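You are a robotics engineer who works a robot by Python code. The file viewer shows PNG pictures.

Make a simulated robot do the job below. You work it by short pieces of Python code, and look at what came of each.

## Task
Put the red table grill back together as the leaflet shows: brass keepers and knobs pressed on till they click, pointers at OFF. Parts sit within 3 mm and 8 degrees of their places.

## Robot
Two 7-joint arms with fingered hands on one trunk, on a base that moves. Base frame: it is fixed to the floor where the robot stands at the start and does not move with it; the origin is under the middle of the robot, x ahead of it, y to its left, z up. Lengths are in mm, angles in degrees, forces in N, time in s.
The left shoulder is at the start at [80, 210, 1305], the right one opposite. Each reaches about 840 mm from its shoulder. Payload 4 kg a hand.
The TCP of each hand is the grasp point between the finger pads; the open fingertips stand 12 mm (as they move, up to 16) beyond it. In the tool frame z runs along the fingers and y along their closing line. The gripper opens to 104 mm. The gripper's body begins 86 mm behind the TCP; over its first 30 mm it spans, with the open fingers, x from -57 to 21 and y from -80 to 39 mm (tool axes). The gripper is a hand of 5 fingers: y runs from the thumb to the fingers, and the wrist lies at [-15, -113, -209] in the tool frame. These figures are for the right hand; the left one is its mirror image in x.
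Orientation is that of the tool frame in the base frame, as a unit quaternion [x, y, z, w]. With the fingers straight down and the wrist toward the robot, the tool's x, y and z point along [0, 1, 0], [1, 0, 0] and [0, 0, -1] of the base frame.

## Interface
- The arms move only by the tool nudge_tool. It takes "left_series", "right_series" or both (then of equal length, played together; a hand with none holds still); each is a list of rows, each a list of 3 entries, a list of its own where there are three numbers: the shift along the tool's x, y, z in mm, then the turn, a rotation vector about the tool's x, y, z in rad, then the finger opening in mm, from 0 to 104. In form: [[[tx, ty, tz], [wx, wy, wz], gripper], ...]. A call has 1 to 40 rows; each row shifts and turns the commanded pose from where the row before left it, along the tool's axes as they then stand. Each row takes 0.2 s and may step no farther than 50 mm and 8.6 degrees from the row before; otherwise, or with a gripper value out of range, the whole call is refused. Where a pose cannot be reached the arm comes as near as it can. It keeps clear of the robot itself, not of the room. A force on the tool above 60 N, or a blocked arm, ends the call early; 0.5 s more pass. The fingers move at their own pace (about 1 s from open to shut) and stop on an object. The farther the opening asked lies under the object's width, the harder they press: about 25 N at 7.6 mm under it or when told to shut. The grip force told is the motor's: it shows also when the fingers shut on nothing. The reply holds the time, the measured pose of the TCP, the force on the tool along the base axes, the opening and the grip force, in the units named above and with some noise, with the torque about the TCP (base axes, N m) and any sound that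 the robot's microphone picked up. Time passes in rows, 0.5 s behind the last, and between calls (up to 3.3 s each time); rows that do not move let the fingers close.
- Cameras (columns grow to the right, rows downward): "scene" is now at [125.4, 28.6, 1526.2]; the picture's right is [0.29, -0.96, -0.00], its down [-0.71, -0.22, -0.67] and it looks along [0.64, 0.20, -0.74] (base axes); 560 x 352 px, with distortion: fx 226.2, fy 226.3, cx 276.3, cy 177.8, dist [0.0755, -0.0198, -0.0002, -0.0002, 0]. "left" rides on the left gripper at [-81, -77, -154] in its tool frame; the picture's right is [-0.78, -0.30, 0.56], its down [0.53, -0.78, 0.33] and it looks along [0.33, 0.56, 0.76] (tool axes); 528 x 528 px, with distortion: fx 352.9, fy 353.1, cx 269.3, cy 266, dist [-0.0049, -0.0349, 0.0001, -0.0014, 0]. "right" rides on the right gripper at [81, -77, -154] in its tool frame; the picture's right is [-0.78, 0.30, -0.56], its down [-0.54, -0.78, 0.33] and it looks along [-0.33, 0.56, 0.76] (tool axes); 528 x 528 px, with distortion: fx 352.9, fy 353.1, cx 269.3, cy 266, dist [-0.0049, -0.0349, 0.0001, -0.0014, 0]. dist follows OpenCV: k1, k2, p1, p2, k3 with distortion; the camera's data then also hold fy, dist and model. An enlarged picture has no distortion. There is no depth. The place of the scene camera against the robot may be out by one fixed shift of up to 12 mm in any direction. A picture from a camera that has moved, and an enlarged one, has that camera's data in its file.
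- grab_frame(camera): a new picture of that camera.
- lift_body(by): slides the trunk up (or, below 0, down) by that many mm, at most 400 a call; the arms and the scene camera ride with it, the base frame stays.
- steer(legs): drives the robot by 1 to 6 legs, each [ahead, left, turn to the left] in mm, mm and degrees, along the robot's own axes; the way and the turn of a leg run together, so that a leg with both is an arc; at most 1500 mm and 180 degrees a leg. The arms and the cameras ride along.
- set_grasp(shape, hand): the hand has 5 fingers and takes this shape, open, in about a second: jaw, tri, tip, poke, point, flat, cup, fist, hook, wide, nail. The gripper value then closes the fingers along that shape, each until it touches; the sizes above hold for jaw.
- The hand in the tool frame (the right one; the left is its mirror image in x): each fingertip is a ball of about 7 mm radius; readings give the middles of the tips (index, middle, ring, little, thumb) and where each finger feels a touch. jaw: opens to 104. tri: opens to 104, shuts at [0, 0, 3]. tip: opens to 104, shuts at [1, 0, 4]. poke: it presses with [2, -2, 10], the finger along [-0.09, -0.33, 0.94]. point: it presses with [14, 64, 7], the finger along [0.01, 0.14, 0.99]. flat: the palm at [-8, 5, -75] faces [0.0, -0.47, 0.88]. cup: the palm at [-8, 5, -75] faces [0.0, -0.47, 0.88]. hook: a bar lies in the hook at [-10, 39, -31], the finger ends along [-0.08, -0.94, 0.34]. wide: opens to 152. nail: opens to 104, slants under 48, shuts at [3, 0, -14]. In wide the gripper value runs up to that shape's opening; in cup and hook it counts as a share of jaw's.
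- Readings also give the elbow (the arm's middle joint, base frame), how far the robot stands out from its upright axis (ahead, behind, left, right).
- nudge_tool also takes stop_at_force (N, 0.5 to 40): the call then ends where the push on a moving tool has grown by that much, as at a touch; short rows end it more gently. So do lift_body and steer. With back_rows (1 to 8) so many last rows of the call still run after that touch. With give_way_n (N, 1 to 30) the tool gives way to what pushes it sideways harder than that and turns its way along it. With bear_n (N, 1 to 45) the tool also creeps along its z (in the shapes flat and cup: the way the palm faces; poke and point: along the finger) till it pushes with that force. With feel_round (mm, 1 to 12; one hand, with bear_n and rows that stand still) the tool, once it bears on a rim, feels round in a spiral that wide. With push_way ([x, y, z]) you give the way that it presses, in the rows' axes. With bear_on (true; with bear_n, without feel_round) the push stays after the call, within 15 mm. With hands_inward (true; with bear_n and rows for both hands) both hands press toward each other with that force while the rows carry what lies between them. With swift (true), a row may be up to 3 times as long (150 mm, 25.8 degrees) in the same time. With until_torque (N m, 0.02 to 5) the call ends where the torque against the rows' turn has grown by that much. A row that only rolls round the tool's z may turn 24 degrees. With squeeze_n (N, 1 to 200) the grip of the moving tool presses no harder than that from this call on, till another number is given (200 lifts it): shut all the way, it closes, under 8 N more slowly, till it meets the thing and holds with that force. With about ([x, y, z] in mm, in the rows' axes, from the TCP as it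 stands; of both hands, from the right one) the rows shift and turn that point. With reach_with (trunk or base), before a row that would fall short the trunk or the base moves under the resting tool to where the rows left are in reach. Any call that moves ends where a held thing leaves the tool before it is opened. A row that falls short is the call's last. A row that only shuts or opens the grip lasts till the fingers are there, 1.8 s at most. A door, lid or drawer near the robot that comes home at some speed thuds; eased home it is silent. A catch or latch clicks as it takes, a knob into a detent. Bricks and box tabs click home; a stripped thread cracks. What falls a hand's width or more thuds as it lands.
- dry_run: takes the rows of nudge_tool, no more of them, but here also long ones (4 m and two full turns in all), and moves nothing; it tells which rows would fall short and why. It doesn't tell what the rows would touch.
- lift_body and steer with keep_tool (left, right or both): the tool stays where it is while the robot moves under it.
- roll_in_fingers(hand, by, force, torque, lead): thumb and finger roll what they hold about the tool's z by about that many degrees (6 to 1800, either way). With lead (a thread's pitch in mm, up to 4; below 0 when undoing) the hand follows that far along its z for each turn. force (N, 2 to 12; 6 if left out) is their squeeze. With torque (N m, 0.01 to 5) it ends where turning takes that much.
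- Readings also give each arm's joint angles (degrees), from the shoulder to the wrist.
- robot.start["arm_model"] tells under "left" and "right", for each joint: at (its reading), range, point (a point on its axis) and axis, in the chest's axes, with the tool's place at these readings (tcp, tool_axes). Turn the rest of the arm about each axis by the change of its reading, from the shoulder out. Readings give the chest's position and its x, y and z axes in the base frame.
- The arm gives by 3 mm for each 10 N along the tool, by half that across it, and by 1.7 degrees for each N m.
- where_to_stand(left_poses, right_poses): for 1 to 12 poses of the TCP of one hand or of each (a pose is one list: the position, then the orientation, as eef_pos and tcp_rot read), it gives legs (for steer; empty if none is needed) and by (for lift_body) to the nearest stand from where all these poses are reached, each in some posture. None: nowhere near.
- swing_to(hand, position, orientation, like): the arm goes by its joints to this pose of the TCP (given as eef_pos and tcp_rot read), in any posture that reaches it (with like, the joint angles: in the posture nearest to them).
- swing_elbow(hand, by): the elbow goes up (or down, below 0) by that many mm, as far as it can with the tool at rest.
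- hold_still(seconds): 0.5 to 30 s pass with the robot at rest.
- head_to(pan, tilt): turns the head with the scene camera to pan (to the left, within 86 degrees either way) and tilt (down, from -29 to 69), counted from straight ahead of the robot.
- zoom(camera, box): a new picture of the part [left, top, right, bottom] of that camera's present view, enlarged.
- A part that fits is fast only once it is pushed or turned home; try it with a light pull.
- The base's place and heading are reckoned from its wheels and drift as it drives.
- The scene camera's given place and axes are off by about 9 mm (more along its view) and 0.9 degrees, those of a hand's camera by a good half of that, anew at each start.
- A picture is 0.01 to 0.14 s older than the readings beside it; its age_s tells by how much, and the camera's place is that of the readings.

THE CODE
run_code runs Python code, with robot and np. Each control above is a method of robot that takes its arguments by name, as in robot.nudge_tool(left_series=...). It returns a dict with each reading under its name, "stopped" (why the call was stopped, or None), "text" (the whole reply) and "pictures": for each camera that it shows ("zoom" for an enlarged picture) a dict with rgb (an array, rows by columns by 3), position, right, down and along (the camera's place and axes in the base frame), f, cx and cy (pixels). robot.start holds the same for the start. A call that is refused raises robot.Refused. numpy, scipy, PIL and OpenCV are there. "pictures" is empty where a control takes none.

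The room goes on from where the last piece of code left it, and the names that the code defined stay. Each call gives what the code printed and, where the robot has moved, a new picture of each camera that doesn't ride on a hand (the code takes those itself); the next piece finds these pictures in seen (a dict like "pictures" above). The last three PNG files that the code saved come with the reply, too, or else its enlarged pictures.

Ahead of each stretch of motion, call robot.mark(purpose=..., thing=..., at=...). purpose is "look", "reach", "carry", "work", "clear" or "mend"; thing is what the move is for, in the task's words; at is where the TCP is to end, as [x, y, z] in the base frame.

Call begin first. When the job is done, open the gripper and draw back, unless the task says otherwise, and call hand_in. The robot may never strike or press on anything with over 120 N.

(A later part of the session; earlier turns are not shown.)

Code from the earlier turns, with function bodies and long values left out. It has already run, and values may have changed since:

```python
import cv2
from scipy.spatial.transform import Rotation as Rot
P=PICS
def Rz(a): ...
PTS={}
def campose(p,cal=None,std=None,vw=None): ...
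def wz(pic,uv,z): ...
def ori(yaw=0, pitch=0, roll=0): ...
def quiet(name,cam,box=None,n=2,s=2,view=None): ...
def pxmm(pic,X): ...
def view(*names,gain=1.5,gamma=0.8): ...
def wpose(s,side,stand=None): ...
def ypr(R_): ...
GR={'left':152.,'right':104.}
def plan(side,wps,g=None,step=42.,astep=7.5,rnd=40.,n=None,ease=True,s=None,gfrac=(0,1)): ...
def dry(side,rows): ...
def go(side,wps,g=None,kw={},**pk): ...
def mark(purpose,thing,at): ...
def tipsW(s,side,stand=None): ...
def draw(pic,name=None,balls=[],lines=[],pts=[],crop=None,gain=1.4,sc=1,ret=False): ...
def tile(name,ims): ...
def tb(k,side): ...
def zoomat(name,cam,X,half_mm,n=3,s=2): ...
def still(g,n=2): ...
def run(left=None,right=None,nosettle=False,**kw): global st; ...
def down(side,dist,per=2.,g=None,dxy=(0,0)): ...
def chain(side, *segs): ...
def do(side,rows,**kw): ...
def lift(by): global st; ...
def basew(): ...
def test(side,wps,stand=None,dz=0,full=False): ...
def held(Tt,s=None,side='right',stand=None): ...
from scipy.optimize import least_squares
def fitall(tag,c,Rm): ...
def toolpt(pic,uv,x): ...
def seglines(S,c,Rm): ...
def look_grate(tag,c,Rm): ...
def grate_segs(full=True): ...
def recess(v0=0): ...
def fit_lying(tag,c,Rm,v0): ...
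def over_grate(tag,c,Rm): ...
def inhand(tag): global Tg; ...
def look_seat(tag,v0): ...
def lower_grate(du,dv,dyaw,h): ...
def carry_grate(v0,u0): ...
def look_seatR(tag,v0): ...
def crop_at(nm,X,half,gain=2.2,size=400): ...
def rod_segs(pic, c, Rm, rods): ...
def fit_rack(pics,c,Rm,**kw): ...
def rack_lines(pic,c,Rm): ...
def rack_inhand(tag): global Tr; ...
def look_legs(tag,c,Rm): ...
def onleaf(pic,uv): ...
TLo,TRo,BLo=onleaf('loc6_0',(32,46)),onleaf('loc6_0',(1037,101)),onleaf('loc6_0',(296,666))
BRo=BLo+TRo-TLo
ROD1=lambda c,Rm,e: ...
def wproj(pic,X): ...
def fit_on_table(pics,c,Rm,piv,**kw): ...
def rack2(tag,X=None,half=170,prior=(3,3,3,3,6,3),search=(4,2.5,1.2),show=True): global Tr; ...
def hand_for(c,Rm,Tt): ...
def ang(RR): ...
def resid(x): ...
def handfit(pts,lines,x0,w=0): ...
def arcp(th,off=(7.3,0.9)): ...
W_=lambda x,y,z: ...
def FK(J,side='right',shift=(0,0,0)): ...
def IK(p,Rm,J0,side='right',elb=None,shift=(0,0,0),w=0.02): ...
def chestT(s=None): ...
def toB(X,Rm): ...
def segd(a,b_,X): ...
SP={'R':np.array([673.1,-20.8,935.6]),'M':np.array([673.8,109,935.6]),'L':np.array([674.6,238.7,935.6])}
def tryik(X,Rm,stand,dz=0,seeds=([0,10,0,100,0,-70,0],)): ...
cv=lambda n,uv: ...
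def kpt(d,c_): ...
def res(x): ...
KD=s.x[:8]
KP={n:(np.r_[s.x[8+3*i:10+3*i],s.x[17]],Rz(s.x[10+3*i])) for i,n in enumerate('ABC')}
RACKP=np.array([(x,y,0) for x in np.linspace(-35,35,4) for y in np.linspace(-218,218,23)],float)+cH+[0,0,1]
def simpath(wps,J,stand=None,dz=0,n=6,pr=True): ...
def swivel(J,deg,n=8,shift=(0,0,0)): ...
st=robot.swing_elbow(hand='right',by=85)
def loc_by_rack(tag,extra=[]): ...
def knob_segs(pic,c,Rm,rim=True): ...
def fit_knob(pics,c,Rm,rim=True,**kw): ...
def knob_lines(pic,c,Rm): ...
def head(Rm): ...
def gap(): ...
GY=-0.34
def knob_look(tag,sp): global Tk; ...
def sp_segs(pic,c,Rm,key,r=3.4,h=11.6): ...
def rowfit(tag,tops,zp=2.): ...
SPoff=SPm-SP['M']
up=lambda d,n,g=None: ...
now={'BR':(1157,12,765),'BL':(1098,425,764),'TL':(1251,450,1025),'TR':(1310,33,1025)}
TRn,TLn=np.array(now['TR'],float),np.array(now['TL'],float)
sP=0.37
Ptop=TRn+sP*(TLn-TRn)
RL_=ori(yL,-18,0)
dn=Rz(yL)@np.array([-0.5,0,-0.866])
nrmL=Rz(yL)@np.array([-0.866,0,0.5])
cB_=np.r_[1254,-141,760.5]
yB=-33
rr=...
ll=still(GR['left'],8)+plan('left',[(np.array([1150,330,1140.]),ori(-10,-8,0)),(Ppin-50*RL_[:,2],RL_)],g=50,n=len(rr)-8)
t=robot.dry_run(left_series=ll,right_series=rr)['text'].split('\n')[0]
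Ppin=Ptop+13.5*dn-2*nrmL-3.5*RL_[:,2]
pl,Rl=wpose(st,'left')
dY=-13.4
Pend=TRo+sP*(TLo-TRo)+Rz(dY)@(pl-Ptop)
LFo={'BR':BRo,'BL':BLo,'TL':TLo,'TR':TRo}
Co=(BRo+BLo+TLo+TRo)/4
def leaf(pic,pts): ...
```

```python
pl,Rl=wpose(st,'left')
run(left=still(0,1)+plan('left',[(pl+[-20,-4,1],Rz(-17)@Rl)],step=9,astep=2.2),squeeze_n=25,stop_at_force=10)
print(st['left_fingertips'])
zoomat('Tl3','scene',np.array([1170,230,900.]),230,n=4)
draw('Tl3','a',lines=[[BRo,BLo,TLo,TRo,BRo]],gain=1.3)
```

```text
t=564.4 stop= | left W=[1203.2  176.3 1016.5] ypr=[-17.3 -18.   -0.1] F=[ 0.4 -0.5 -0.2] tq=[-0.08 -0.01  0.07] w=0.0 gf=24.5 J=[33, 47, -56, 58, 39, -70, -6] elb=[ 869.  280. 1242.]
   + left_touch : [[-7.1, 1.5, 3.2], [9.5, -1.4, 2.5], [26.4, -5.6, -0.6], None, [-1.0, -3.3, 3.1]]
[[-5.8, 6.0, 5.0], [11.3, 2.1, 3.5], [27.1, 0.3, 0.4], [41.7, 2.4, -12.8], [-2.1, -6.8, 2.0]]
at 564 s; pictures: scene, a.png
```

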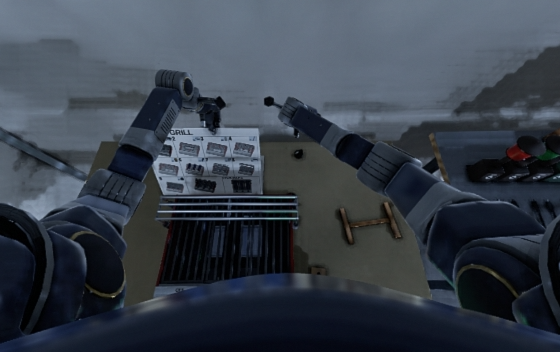

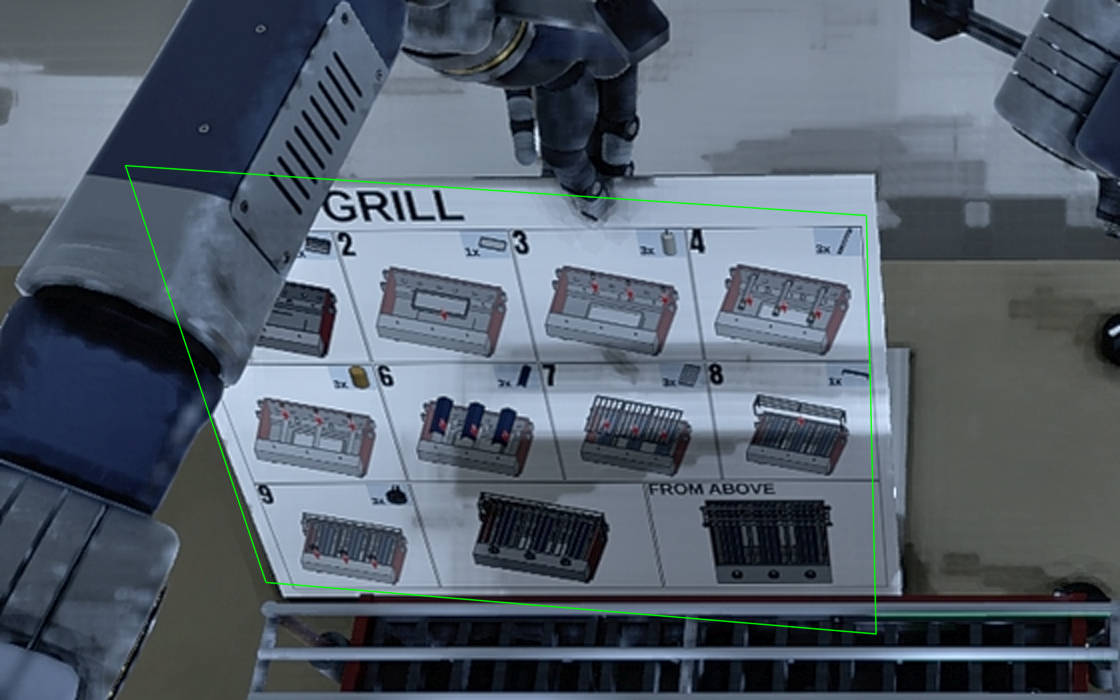

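```python
pl,Rl=wpose(st,'left')
mark('clear','leaflet stand',[900,500,1190])
rows=chain('left',('still',50,1),([(pl+[18,0,55],ori(-14,-16,0)),(np.array([1080,330,1160.]),ori(-16,-6,0)),(np.array([900,500,1190.]),ori(-22,0,0))],dict(step=42,rnd=25)))
do('left',rows,squeeze_n=200)
zoomat('Tl4','scene',np.array([1170,230,900.]),230,n=4); draw('Tl4','b',lines=[[BRo,BLo,TLo,TRo,BRo]],gain=1.3)
zoomat('Tk8B','right',cB_+[0,0,14],36,n=4); cK,RK=fit_knob(['Tk8B'],cB_,KP['B'][1],dof=(0,1,5),prior=(3,3,1,1,1,3)); print(cK,head(RK))
print('camera',campose(P['Tk8B'])[0],'gap after lowering',round(min(segd(*(FK(st['right_joint angles'],shift=(0,0,-185))[2][[i,i+2]]),RACKP) for i in (1,3))))
draw('Tk8B','a',lines=knob_lines('Tk8B',cK,RK),gain=2.0,sc=0.6)
```

```text
t=569.6 stop= | left W=[ 903.   500.7 1190.2] ypr=[-22.3  -0.1   0.1] F=[-0.2  0.5  0.2] tq=[ 0.03 -0.03 -0.03] w=49.0 gf=0.0 J=[102, 48, -40, 83, 70, -106, -63] elb=[ 643.  356. 1239.]
fit [ 0.65 -1.47  0.    0.    0.    5.53] n 98 med 0.28
[1254.65 -142.47  760.5 ] 126.48192218270889
camera [1226.43  -18.88 1117.77] gap after lowering 103
at 570 s; pictures: scene, b.png, a.png
```

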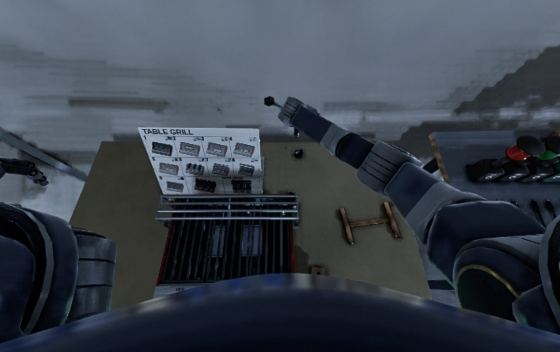

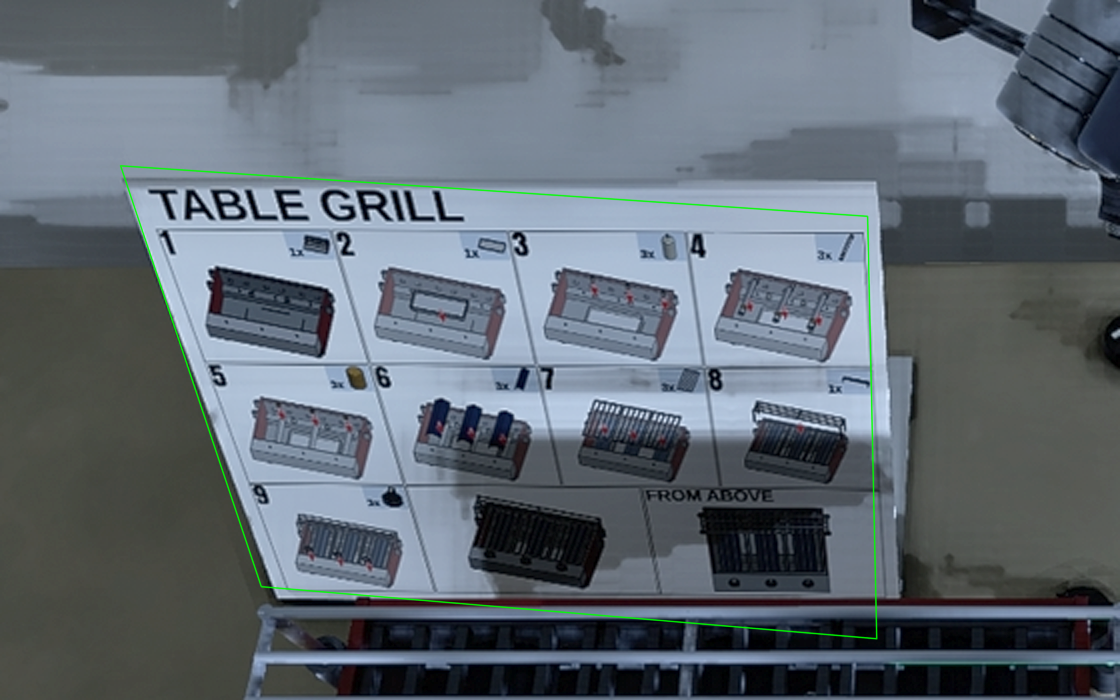

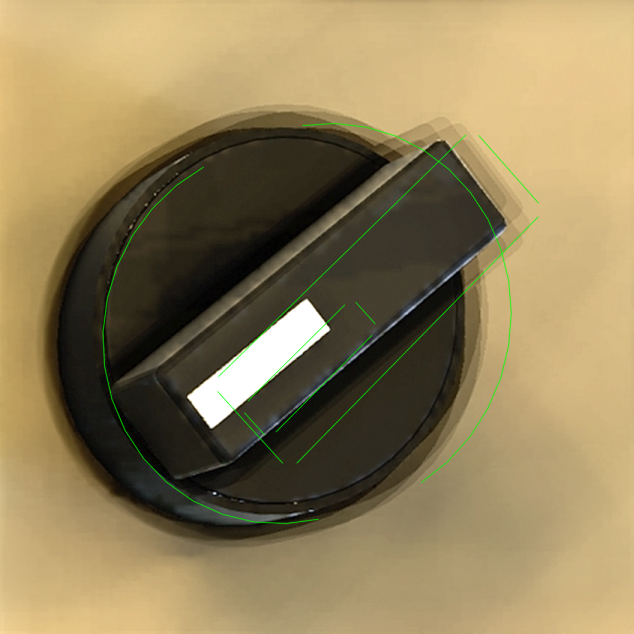

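```python
xl=leaf('Tl4',{'TR':(876,182),'TL':(126,178),'BL':(274,599)})
mark('reach','knob',cB_+[0,0,12])
lift(-150)
def coarse_knob(pic,c,Rm):
    # centre from the white pointer's blob
    I=P[pic]['rgb'].astype(np.float32); g=cv2.GaussianBlur(I.min(2),(0,0),2)
    dark=(cv2.GaussianBlur(I.max(2),(0,0),2)<np.percentile(I.max(2),50)*0.6).astype(np.uint8)
    n,lab,stt,cen=cv2.connectedComponentsWithStats(1-dark); px=wproj(pic,c+Rm@np.array([(KD[5]+KD[6])/2,0,KD[4]]))[0]; k=pxmm(pic,c)
    ok=[i for i in range(1,n) if 20*k*k<stt[i,4]<140*k*k]
    if not ok: return c
    i=min(ok,key=lambda i:np.linalg.norm(cen[i]-px)); X=wz(pic,cen[i],c[2]+KD[4]); return np.r_[(X-Rm@np.array([(KD[5]+KD[6])/2,0,0]))[:2],c[2]]
zoomat('Tk9B','right',cB_+[0,0,20],50,n=4); c0=coarse_knob('Tk9B',cB_,KP['B'][1]); cK,RK=fit_knob(['Tk9B'],c0,KP['B'][1],dof=(0,1,5),prior=(3,3,1,1,1,3)); print(c0,cK,head(RK))
draw('Tk9B','a',lines=knob_lines('Tk9B',cK,RK),balls=tb('Tk9B','right'),gain=2.0,sc=0.7)
```

```text
offset u,v,yaw [ 6.4 -9.   4. ] [ 1.1  1.4 -4.3 -1.   3.9 -1. ] {'BR': [1052.0, 21.0, 765.0], 'BL': [1062.0, 441.0, 764.0], 'TL': [1212.0, 439.0, 1025.0], 'TR': [1202.0, 19.0, 1025.0]}
trunk [614.6, 127.0, 1304.8] None
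t=572.0 stop= | right W=[1255.8 -139.2  807.9] ypr=[-32.9   0.1   0.1] F=[ 1.5 -0.5  1.2] tq=[0.02 0.02 0.01] w=58.5 gf=0.0 J=[-5, 50, -62, 34, 6, -62, 86] elb=[ 932. -269. 1104.]
fit [0.02 0.57 0.   0.   0.   1.12] n 173 med 0.16
[1254.98 -140.6   760.5 ] [1255.   -140.03  760.5 ] 122.06521125831334
at 572 s; pictures: scene, a.png
```

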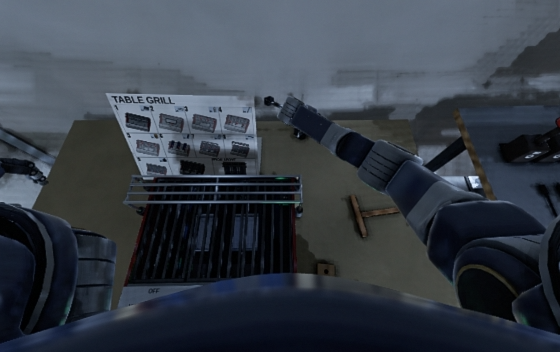

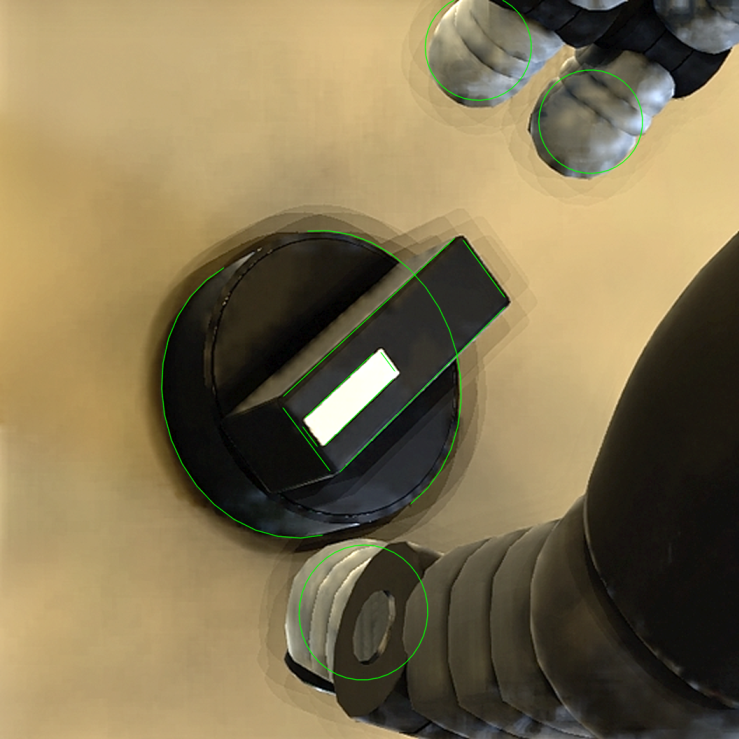

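```python
yP=yB+(360+GY-head(RK)); spR=SP['R']+SPoff; print(yP,spR)
wp=[(np.array([1255,-140,923.]),ori(yB)),(np.array([1130,-150,1040.]),ori(25)),(np.array([880,-110,1048.]),ori(125)),(spR+[45,-10,85],ori(190)),(spR+[0,0,62],ori(yP)),(spR+[0,0,-8],ori(yP))]
t=test('right',wp,dz=150); print(t)
if t.startswith('every'):
    run(right=plan('right',[(cK+Rz(yB)@np.array([0.6,0,0])+[0,0,12.8],ori(yB))],g=52,n=5),stop_at_force=4)
    run(right=still(0,3),squeeze_n=12); print(st['right_fingertips'])
    zoomat('TkaB','right',cK+[0,0,14],45,n=4)
    c,Rm=fit_knob(['TkaB'],cK,RK,dof=(0,1,5),prior=(3,3,1,1,1,3)); print(c,head(Rm)); p,R_=wpose(st,'right'); Tk=(R_.T@(c-p),R_.T@Rm); print(Tk[0],((tipsW(st,'right')-c)@Rm)[[0,1,4]].round(1).tolist())
    draw('TkaB','a',lines=knob_lines('TkaB',c,Rm),balls=tb('TkaB','right'),gain=2.0,sc=0.7)
```

```text
204.59478874168667 [673.9 -18.5 936.4]
every row is in reach
t=573.9 stop= | right W=[1254.8 -139.   772.4] ypr=[-32.8  -0.    0. ] F=[1.  0.3 0.2] tq=[ 0.02 -0.01  0.02] w=52.1 gf=0.1 J=[-10, 50, -61, 23, 6, -54, 88] elb=[ 927. -244. 1107.]
t=575.9 stop= | right W=[1255.  -139.2  772.4] ypr=[-32.8  -0.    0. ] F=[0.3 0.1 0.1] tq=[0.01 0.01 0.04] w=33.4 gf=11.9 J=[-10, 50, -61, 23, 6, -54, 88] elb=[ 927. -244. 1107.]
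   + right_touch : [[7.7, 19.6, 2.9], [-5.7, 17.9, 3.1], None, None, [1.6, -19.1, 3.1]]
[[8.3, 23.3, 3.9], [-8.9, 22.1, 3.3], [-23.3, -5.9, -64.7], [-36.2, -6.9, -69.1], [0.6, -24.1, 3.1]]
fit [ 1.13  1.43  0.    0.    0.   -0.82] n 142 med 0.19
[1256.13 -138.6   760.5 ] 121.24949209744005
[ 1.09  0.68 11.94] [[-17.2, -16.4, 8.0], [-23.6, -0.4, 8.6], [22.1, 11.3, 8.8]]
at 576 s; pictures: scene, a.png
```

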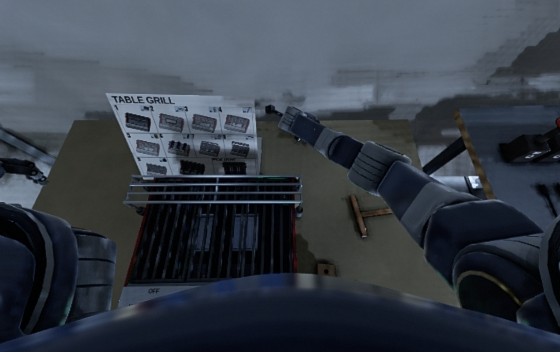

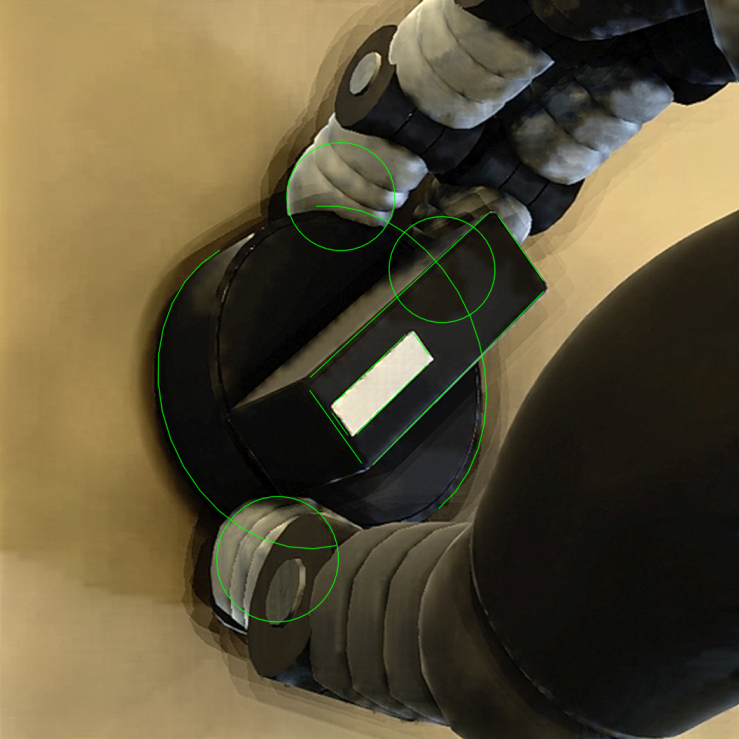

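```python
mark('carry','knob',spR+[0,0,1])
lift(150)
ph,Rh=hand_for(spR+[0,0,50],Rz(GY),Tk); print(ph,ypr(Rh))
rows=plan('right',[(np.array([1140,-150,1040.]),ori(28)),(np.array([875,-110,1048.]),ori(130)),(ph+[45,-10,25],ori(190)),(ph,Rh)],step=36,astep=7.6,rnd=35); print(len(rows))
do('right',rows); print(st['right_fingertips'])
SP0=dict(SP); SP={k:SP0[k]+SPoff for k in SP0}
c,Rm,Tn=knob_look('Tkb','R')
```

```text
trunk [615.0, 126.6, 1454.5] None
t=578.3 stop= | right W=[1253.2 -139.7  922.1] ypr=[-32.9  -0.    0. ] F=[ 0.5 -0.5  0.2] tq=[-0.04 -0.01  0.  ] w=33.4 gf=11.9 J=[-10, 50, -62, 23, 7, -54, 88] elb=[ 929. -247. 1256.]
   + right_touch : [[8.1, 19.6, 2.9], [-6.1, 18.1, 3.3], None, None, [0.6, -18.7, 2.9]]
[674.04 -17.22 998.34] [-154.41   -0.01    0.04]
33
t=585.4 stop= | right W=[674.4 -17.2 999.1] ypr=[-154.6   -0.    -0.3] F=[-0.4 -0.5 -1.2] tq=[-0.03 -0.01  0.02] w=32.9 gf=12.3 J=[-20, 48, -103, 88, 85, -79, -96] elb=[ 921. -208. 1254.]
   + right_touch : [[7.4, 19.4, 3.1], [-5.9, 17.6, 2.7], None, None, [1.1, -18.8, 3.3]]
[[9.0, 23.0, 3.5], [-8.9, 22.1, 3.3], [-24.5, -4.2, -64.8], [-37.2, -6.6, -70.0], [0.2, -24.1, 2.4]]
fit [ 1.18  0.16  0.    0.33 -2.24 -0.44] n 168 med 0.12
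knob [675.4 -18.2 987.2] head -1.0 tilt [-2.1 -0.6] in hand [ 1.5 -0.5 11.9]
at 585 s; pictures: scene, a.png
```

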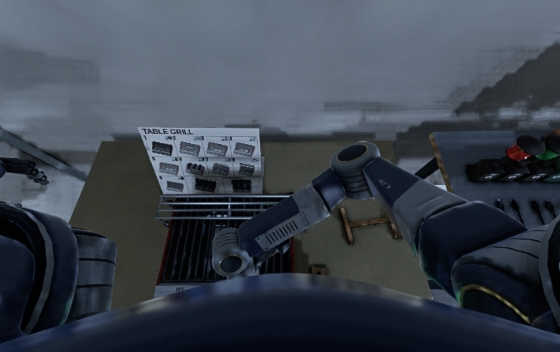

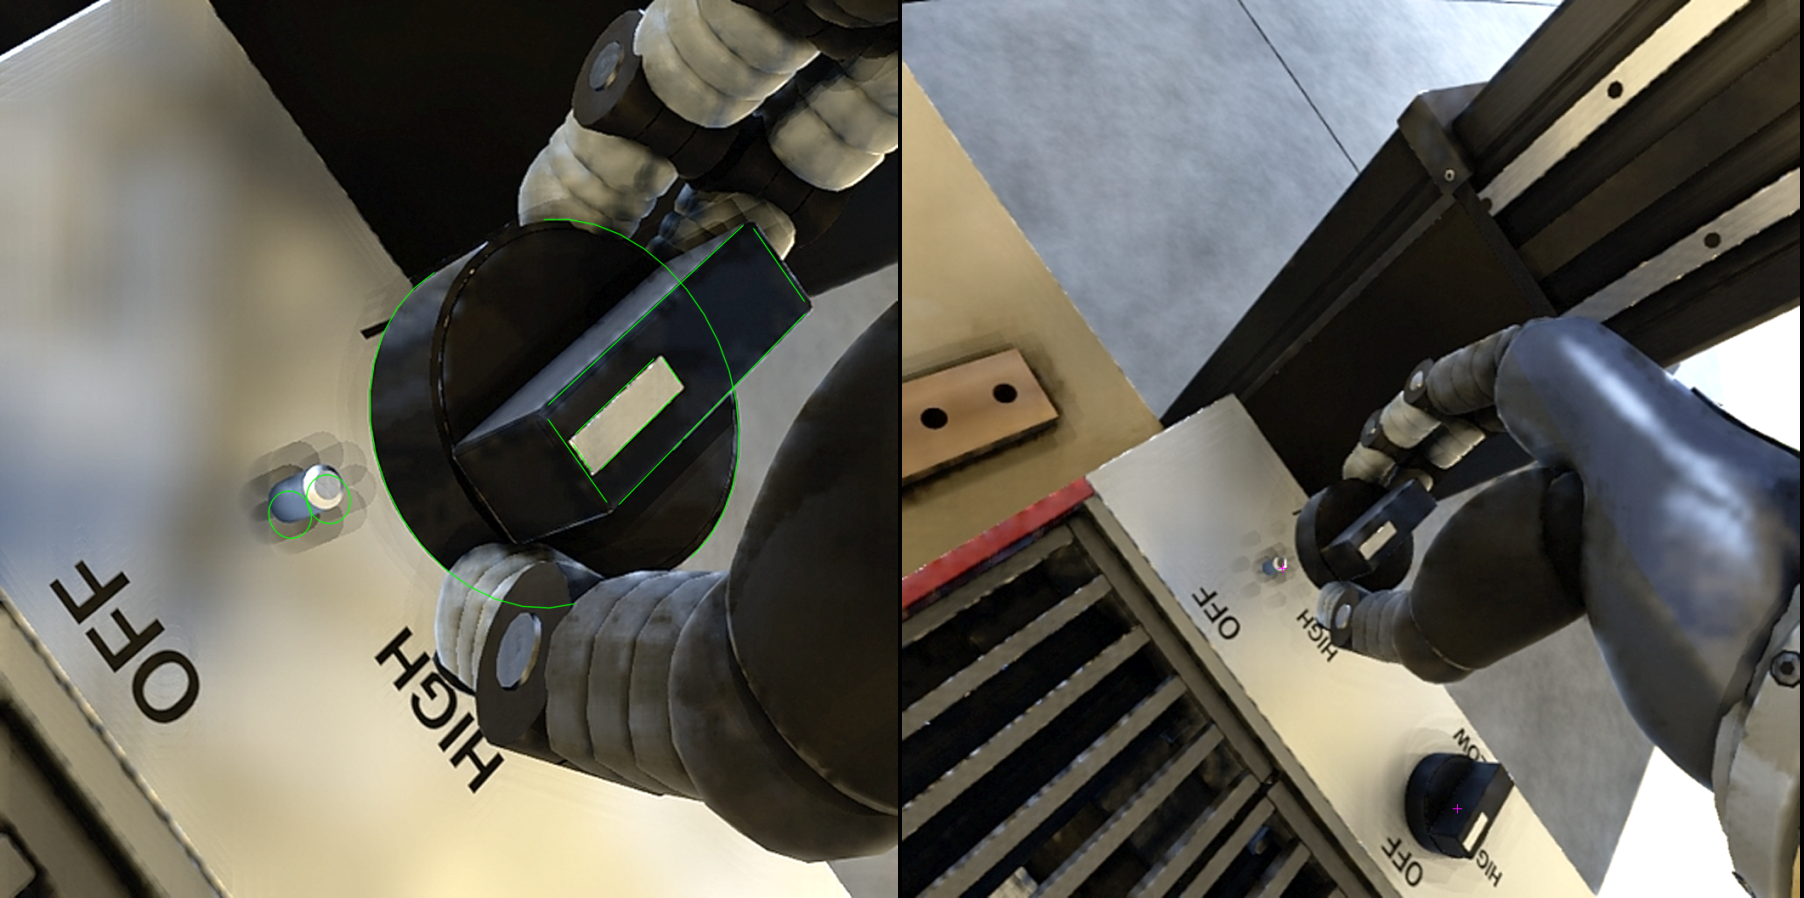

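```python
Tk=Tn
def put_knob(SPm):
    c,Rm=held(Tk)
    Rdes=Rz(GY)@Rot.from_rotvec(0.5*Rot.from_matrix(Rz(-head(Rm))@Rm).as_rotvec()).as_matrix()
    ph,Rh=hand_for(SPm+[0,0,5],Rdes,Tk); print(ph,ypr(Rh))
    go('right',[(ph+[0,0,18],Rh),(ph,Rh)],step=14,rnd=8)
    c,Rm=held(Tk); d=SPm-c; print('left to go',d.round(2))
    run(right=down('right',16,per=2,dxy=0.6*d[:2]),stop_at_force=4,squeeze_n=20)
    c,Rm=held(Tk); print('knob bottom vs spindle top',(c-SPm).round(1),st.get('heard'),st['right_fingertips']); return c,Rm
SPr=wz('Tkb',(327/0.85,488/0.85),936.9); print(SPr)
c,Rm=put_knob(SPr)
zoomat('Tkc','right',c+[0,0,8],45,n=4); draw('Tkc','a',lines=knob_lines('Tkc',c,Rm),gain=1.6,sc=0.7)
```

```text
[673.37 -19.78 936.9 ]
[672.56 -18.66 953.86] [-153.96    1.07   -0.44]
t=586.9 stop= | right W=[672.7 -16.6 951.4] ypr=[-153.9    1.2   -0.3] F=[-0.  -0.8  0.2] tq=[-0.02 -0.02  0.03] w=32.9 gf=11.9 J=[-22, 44, -105, 79, 84, -76, -103] elb=[ 906. -206. 1241.]
   + right_touch : [[8.2, 18.4, 2.9], [-6.3, 18.1, 3.1], None, None, [1.2, -19.0, 3.7]]
left to go [-0.17 -2.04 -2.51]
t=589.0 stop= | right W=[672.1 -18.6 939. ] ypr=[-154.     1.3   -0.2] F=[-0.4  0.2  0.9] tq=[ 0.01 -0.06  0.01] w=30.1 gf=19.6 J=[-22, 43, -105, 76, 84, -75, -105] elb=[ 904. -206. 1235.]
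   + right_touch : [[9.2, 18.0, 2.9], [-6.9, 17.2, 3.1], None, None, [1.2, -19.2, 3.4]]
knob bottom vs spindle top [-0.5  0.  -9.9] None [[9.0, 21.6, 4.9], [-9.5, 21.1, 2.5], [-24.5, -4.2, -64.8], [-37.2, -6.6, -70.0], [0.2, -24.1, 2.4]]
at 589 s; pictures: scene, a.png
```

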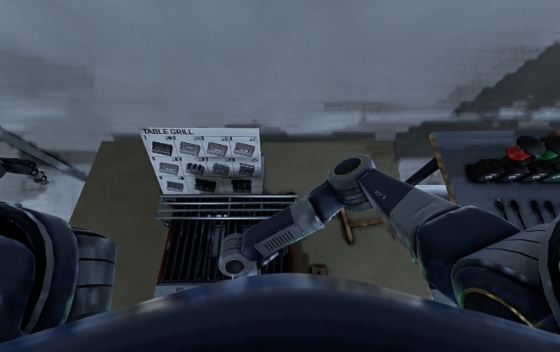

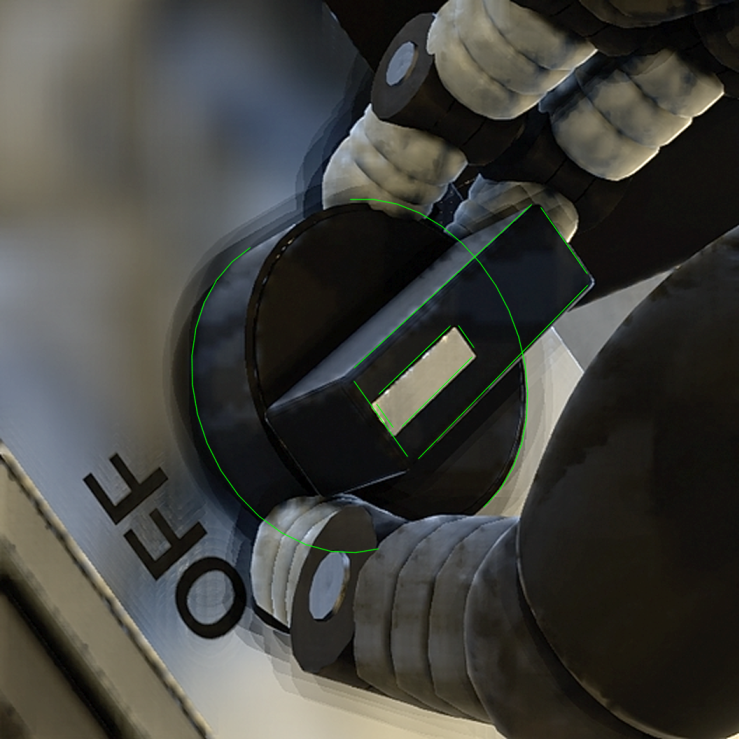

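```python
mark('work','knob',SPr)
run(right=down('right',10,per=2),stop_at_force=27,squeeze_n=25)
c,Rm=held(Tk); print('hand-based knob bottom vs spindle top',(c-SPr).round(1),st.get('heard'),st['right_fingertips'],st['stopped'])
if st.get('heard') and 'snap' in str(st.get('heard')):
    Fz=st['right_contact_force'][2]; d=0.38*Fz+2.4
    run(right=up(d-2,3)+up(2,2),squeeze_n=15); print(st.get('heard'))
c,Rm=held(Tk); zoomat('Tkd','right',c+[0,0,8],45,n=4); c2,Rm2=fit_knob(['Tkd'],c,Rm,dof=(0,1,2,5),prior=(0.5,0.5,3,1,1,3)); print((c2-SPr).round(1),head(Rm2)); draw('Tkd','a',lines=knob_lines('Tkd',c2,Rm2),gain=1.6,sc=0.7)
```

```text
t=590.3 stop= | right W=[672.1 -19.5 936.5] ypr=[-154.     0.6   -0.2] F=[ 5.1  0.5 25.7] tq=[ 0.1  -0.5   0.06] w=29.0 gf=24.9 J=[-23, 42, -105, 76, 83, -75, -104] elb=[ 902. -205. 1237.]
   + right_touch : [[7.3, 18.5, 3.5], [-8.0, 17.1, 2.9], None, None, [2.9, -21.5, 7.1]]
   + heard : snap
hand-based knob bottom vs spindle top [ -0.3  -0.9 -12.4] snap [[9.0, 21.6, 4.9], [-10.0, 20.4, 2.9], [-24.5, -4.2, -64.8], [-37.2, -6.6, -70.0], [0.6, -23.0, 3.2]] None
t=591.6 stop= | right W=[671.9 -17.8 938.6] ypr=[-154.1    1.1   -0.3] F=[-0.3  3.5 -7.3] tq=[ 0.   -0.06 -0.03] w=29.6 gf=15.2 J=[-22, 42, -105, 77, 83, -75, -104] elb=[ 899. -208. 1238.]
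   + right_touch : [[7.7, 17.6, 4.2], [-7.1, 17.5, 3.9], None, None, [0.8, -18.1, 3.2]]
None
fit [ 0.27  0.41 -0.63  0.    0.   -0.67] n 155 med 0.17
[ -0.4   1.2 -10.8] 358.8300423763338
at 592 s; pictures: scene, a.png
```

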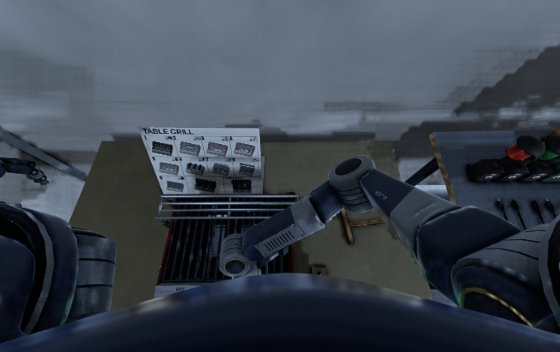

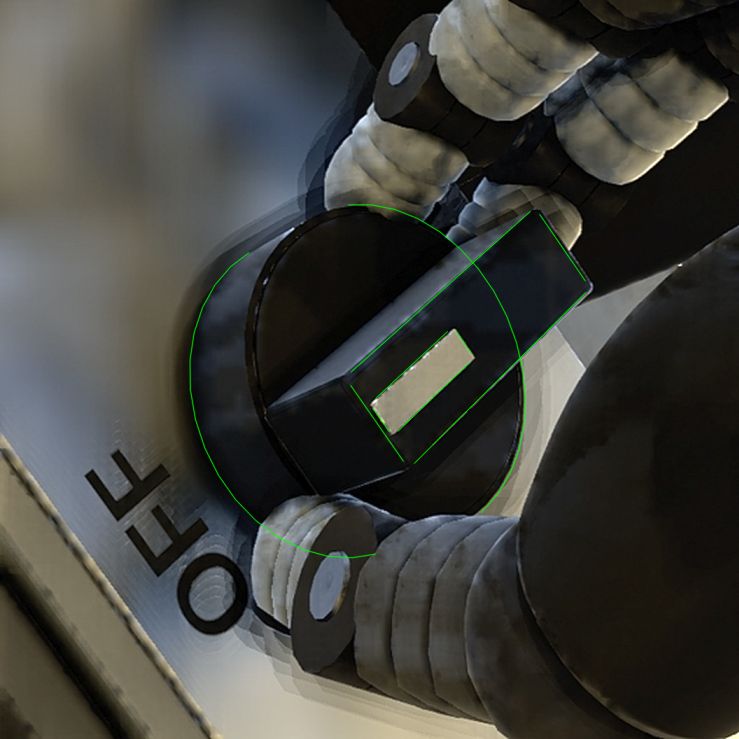

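```python
print({k:PTS[k].round(1).tolist() for k in ('gBR','gBkR','gRb','gBL')})
cC_=np.r_[KP['C'][0][:2],760.5]; yC=95; yPl=yC-79.3+GY; spL=SP['L']
p,R_=wpose(st,'right')
w_in=[(p+[0,0,48],R_),(np.array([850,-130,1050.]),ori(150)),(np.array([1040,-150,1045.]),ori(102)),(cC_+[6,-8,180],ori(yC)),(cC_+[2,0,98],ori(yC))]
print(test('right',w_in))
w_out=[(cC_+[0,0,12],ori(yC)),(cC_+[6,-10,180],ori(yC)),(np.array([1040,-110,1045.]),ori(90)),(np.array([850,80,1050.]),ori(55)),(spL+[25,-25,80],ori(24)),(spL+[0,0,62],ori(yPl)),(spL+[0,0,-10],ori(yPl))]
for dz in (-40,-50,-60): print(dz,test('right',[(a+[0,0,dz],b_) for a,b_ in w_in]+w_out,dz=dz))
J=simpath(w_in,np.array(st['right_joint angles'],float)); J=simpath(w_out,J,None,-50)
```

```text
{'gBR': [999.0, -95.2, 922.5], 'gBkR': [914.2, 58.5, 817.0], 'gRb': [894.4, 4.6, 817.1], 'gBL': [1000.0, 309.2, 924.0]}
every row is in reach
-40 every row is in reach
-50 every row is in reach
-60 every row is in reach
   [672. -18. 987.] [-20, 46, -104, 85, 85, -79, -99] 0.0 elbow [ 914. -213. 1250.] wrist [ 772.   46. 1194.] gap 230 201
   [ 850. -130. 1050.] [43, 59, -114, 105, 92, -73, -87] 0.0 elbow [ 882. -461. 1310.] wrist [ 956. -174. 1259.] gap 271 201
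   [1040. -150. 1045.] [45, 60, -99, 82, 97, -63, -73] 0.0 elbow [ 870. -469. 1307.] wrist [1078. -258. 1254.] gap 318 201
   [1050. -107.  940.] [35, 48, -100, 65, 93, -50, -75] 0.0 elbow [ 875. -416. 1259.] wrist [1075. -219. 1150.] gap 218 201
   [1046.  -99.  858.] [24, 40, -94, 45, 99, -46, -91] 0.0 elbow [ 871. -368. 1227.] wrist [1071. -211. 1068.] gap 162 162
   [1044.  -99.  772.] [16, 38, -87, 33, 104, -45, -101] 0.0 elbow [ 871. -340. 1167.] wrist [1069. -211.  982.] gap 140 140
   [1050. -109.  940.] [38, 53, -100, 74, 92, -53, -68] 0.0 elbow [ 880. -436. 1230.] wrist [1075. -221. 1150.] gap 219 140
   [1040. -110. 1045.] [43, 64, -97, 92, 90, -57, -48] 0.0 elbow [ 884. -470. 1275.] wrist [1055. -223. 1254.] gap 296 140
   [ 850.   80. 1050.] [2, 33, -91, 112, 9, -81, 44] 0.0 elbow [ 863. -295. 1153.] wrist [ 797.  -22. 1259.] gap 221 140
   [ 700.  216. 1016.] [-70, 47, -63, 69, 4, -100, 98] 0.0 elbow [ 790.  -77. 1192.] wrist [ 603.  156. 1226.] gap 223 140
   [675. 241. 998.] [-82, 52, -58, 52, 6, -98, 107] 0.0 elbow [ 749.  -45. 1210.] wrist [ 570.  196. 1208.] gap 260 140
   [675. 241. 926.] [-87, 49, -58, 38, 6, -86, 111] 0.0 elbow [ 729.  -50. 1201.] wrist [ 570.  196. 1136.] gap 264 140
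at 592 s; pictures: scene
```

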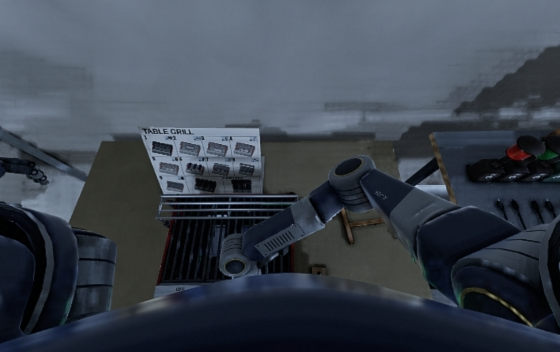

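```python
mark('reach','knob',cC_+[0,0,12])
rr=chain('right',('still',58,1),(w_in,dict(step=38,astep=8.0,rnd=22))); print(len(rr))
do('right',rr,squeeze_n=12)
zoomat('TkeC','right',cC_+[0,0,20],60,n=4); quiet('Tkew','right',None,n=2)
c0=coarse_knob('TkeC',cC_,KP['C'][1]); cK,RK=fit_knob(['TkeC'],c0,KP['C'][1],dof=(0,1,5),prior=(3,3,1,1,1,3)); print(c0,cK,head(RK))
tile('a',[draw('TkeC',lines=knob_lines('TkeC',cK,RK),gain=2.0,sc=0.8,ret=True),draw('Tkew',pts=[PTS['gBR']],gain=1.5,sc=0.8,ret=True)])
```

```text
22
t=598.3 stop= | right W=[1047.  -101.1  858.9] ypr=[95.5 -0.2 -0. ] F=[ 0.9  0.2 -0.5] tq=[0.   0.   0.01] w=57.7 gf=0.0 J=[25, 40, -92, 46, 96, -46, -90] elb=[ 871. -367. 1225.]
fit [ 0.81 -0.45  0.    0.    0.    8.06] n 39 med 0.19
[1084.96 -126.68  760.5 ] [1085.77 -127.13  760.5 ] 87.35726770673494
at 598 s; pictures: scene, a.png
```

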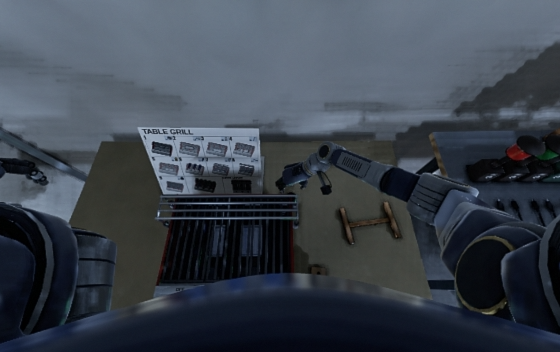

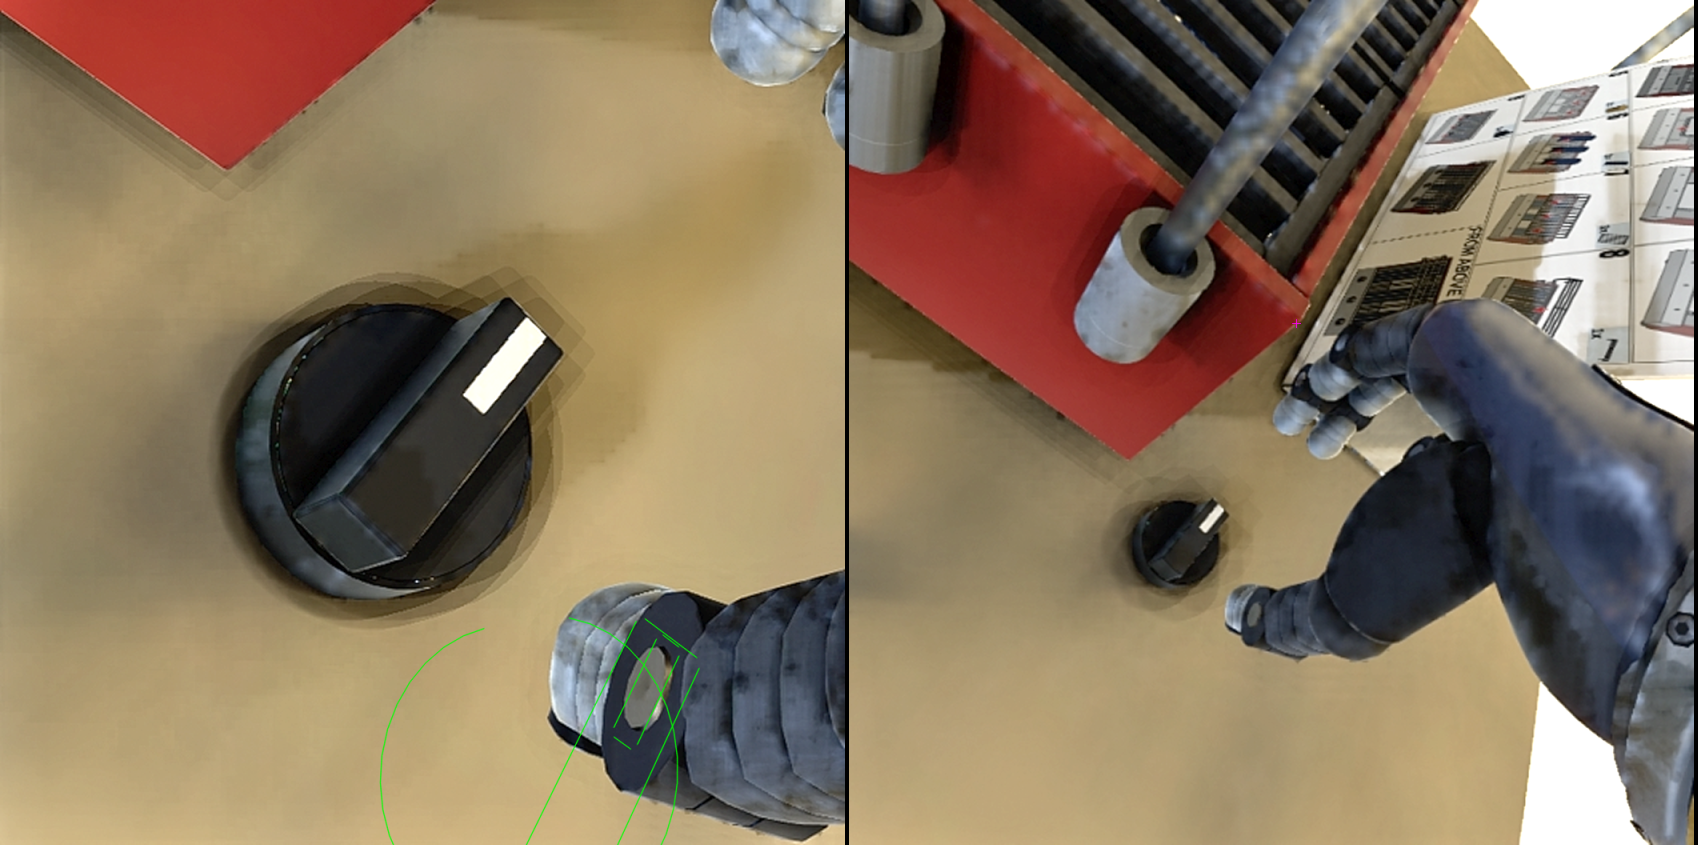

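```python
X=wz('TkeC',(504/0.8,365/0.8),760.5+KD[4]); c0=np.r_[(X-KP['C'][1]@np.array([(KD[5]+KD[6])/2,0,0]))[:2],760.5]
cK,RK=fit_knob(['TkeC'],c0,KP['C'][1],dof=(0,1,5),prior=(3,3,1,1,1,3)); print(c0,cK,head(RK))
assert np.linalg.norm(cK-cC_)<6
lift(-45)
zoomat('TkfC','right',cK+[0,0,20],50,n=4); cK,RK=fit_knob(['TkfC'],cK,RK,dof=(0,1,5),prior=(3,3,1,1,1,3),search=(3,2,1.2,0.7)); print(cK,head(RK))
draw('TkfC','a',lines=knob_lines('TkfC',cK,RK),gain=2.0,sc=0.7)
```

```text
fit [-0.24 -0.64  0.    0.    0.   -0.14] n 170 med 0.25
[1044.87 -100.01  760.5 ] [1044.63 -100.65  760.5 ] 79.1576270050179
trunk [613.7, 126.2, 1409.9] None
t=599.5 stop= | right W=[1046.3 -101.4  814.9] ypr=[95.4 -0.2 -0. ] F=[-0.3 -0.4 -1. ] tq=[0.02 0.04 0.01] w=57.7 gf=0.0 J=[25, 40, -92, 46, 96, -46, -90] elb=[ 870. -368. 1181.]
fit [-1.13  0.77  0.    0.    0.   -0.2 ] n 170 med 0.24
[1043.5   -99.88  760.5 ] 78.95302561662862
at 599 s; pictures: scene, a.png
```

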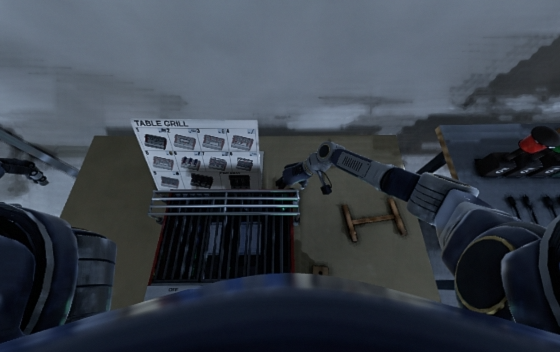

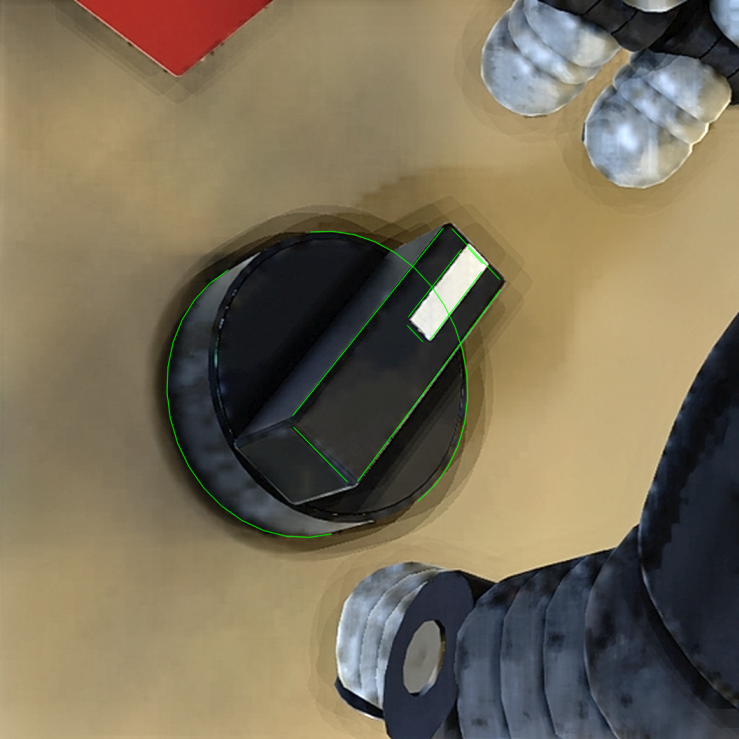

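```python
run(right=plan('right',[(cK+Rz(yC)@np.array([0.4,-0.5,0])+[0,0,13.0],ori(yC))],g=52,n=5),stop_at_force=4)
assert st['stopped'] is None
run(right=still(0,3),squeeze_n=12); print(st['right_fingertips'])
zoomat('TkgC','right',cK+[0,0,14],45,n=4)
c,Rm=fit_knob(['TkgC'],cK,RK,dof=(0,1,5),prior=(3,3,1,1,1,3)); print(c,head(Rm)); p,R_=wpose(st,'right'); Tk=(R_.T@(c-p),R_.T@Rm); print(Tk[0],((tipsW(st,'right')-c)@Rm)[[0,1,4]].round(1).tolist())
draw('TkgC','a',lines=knob_lines('TkgC',c,Rm),balls=tb('TkgC','right'),gain=2.0,sc=0.7)
ph,Rh=hand_for(spL+[0,0,50],Rz(GY),Tk); print(ph,ypr(Rh))
rows=plan('right',[(p+[5,-8,170],R_),(np.array([1042,-112,1048.]),ori(90)),(np.array([850,80,1050.]),ori(55)),(ph+[25,-25,20],ori(24)),(ph,Rh)],step=36,astep=7.5,rnd=25); print(len(rows),dry('right',rows))
```

```text
t=601.6 stop= | right W=[1045.2  -99.1  774.7] ypr=[94.9 -0.3  0. ] F=[-1.  -0.3  0.3] tq=[ 0.    0.   -0.02] w=53.1 gf=0.0 J=[15, 37, -85, 32, 102, -45, -101] elb=[ 873. -336. 1168.]
t=603.7 stop= | right W=[1044.   -99.1  773.9] ypr=[95.   0.1  0.1] F=[ 0.  -0.2  0.3] tq=[0.02 0.01 0.03] w=32.5 gf=11.0 J=[15, 37, -84, 32, 102, -46, -102] elb=[ 872. -331. 1170.]
   + right_touch : [[6.8, 16.9, 3.7], [-6.4, 16.3, 4.1], None, None, [0.9, -20.3, 3.3]]
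[[7.3, 22.0, 4.2], [-7.8, 21.4, 4.1], [-24.3, -7.0, -63.9], [-35.7, -6.8, -69.6], [0.0, -25.0, 3.3]]
fit [ 0.15 -0.13  0.    0.    0.   -0.64] n 142 med 0.19
[1043.64 -100.01  760.5 ] 78.31416700348024
[ 0.41 -0.91 13.41] [[20.0, 13.1, 9.3], [23.7, -1.5, 9.3], [-23.0, -7.3, 10.1]]
[676.38 240.83 999.81] [16.32  0.07  0.14]
24 every row is in reach
at 604 s; pictures: scene, a.png
```

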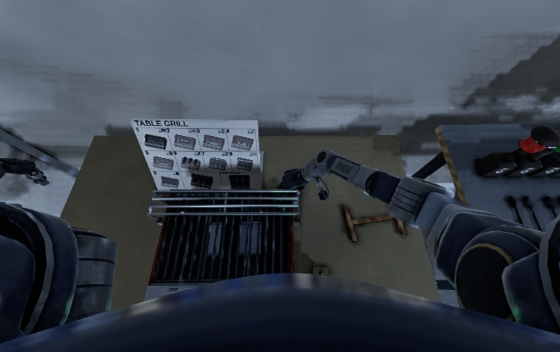

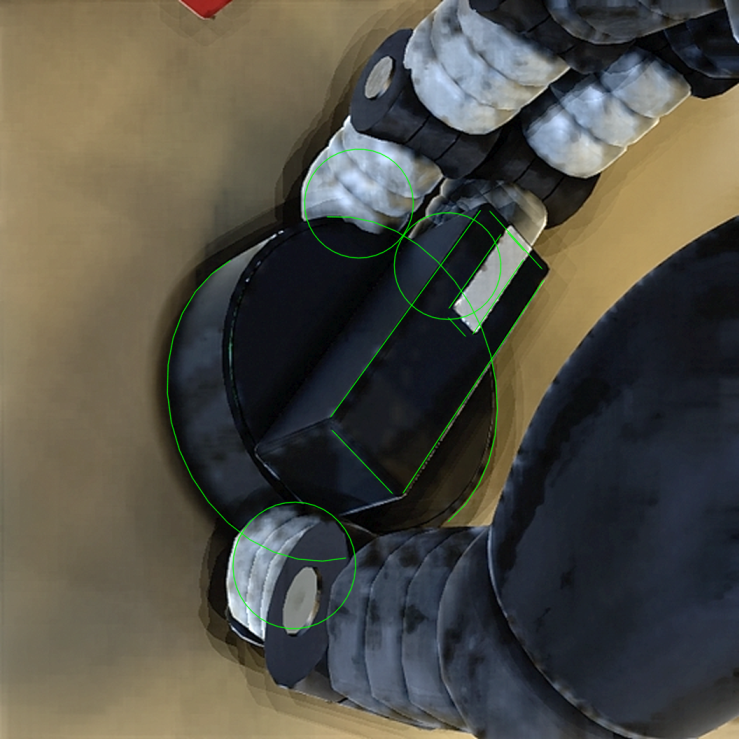

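```python
mark('carry','knob',spL+[0,0,2])
run(right=rows); print(st['right_fingertips'])
c,Rm,Tn=knob_look('Tkh','L')
```

```text
t=609.0 stop= | right W=[674.5 241.1 998.3] ypr=[16.1 -0.  -0.1] F=[-0.   0.6  0. ] tq=[0.01 0.01 0.03] w=31.7 gf=12.0 J=[-83, 51, -56, 51, 5, -97, 106] elb=[ 745.  -45. 1210.]
   + right_touch : [[8.0, 17.6, 4.3], [-7.3, 17.8, 3.9], None, None, [-1.1, -19.5, 2.9]]
[[7.3, 22.0, 4.2], [-9.4, 22.0, 4.3], [-25.0, -4.2, -65.9], [-37.2, -4.3, -71.1], [0.0, -25.0, 3.3]]
fit [ 0.22 -0.67  0.   -0.7   2.45 -0.32] n 160 med 0.21
knob [673.7 240.5 984.9] head -0.9 tilt [2.5 0.9] in hand [-0.3 -0.9 13.4]
at 609 s; pictures: scene, a.png
```

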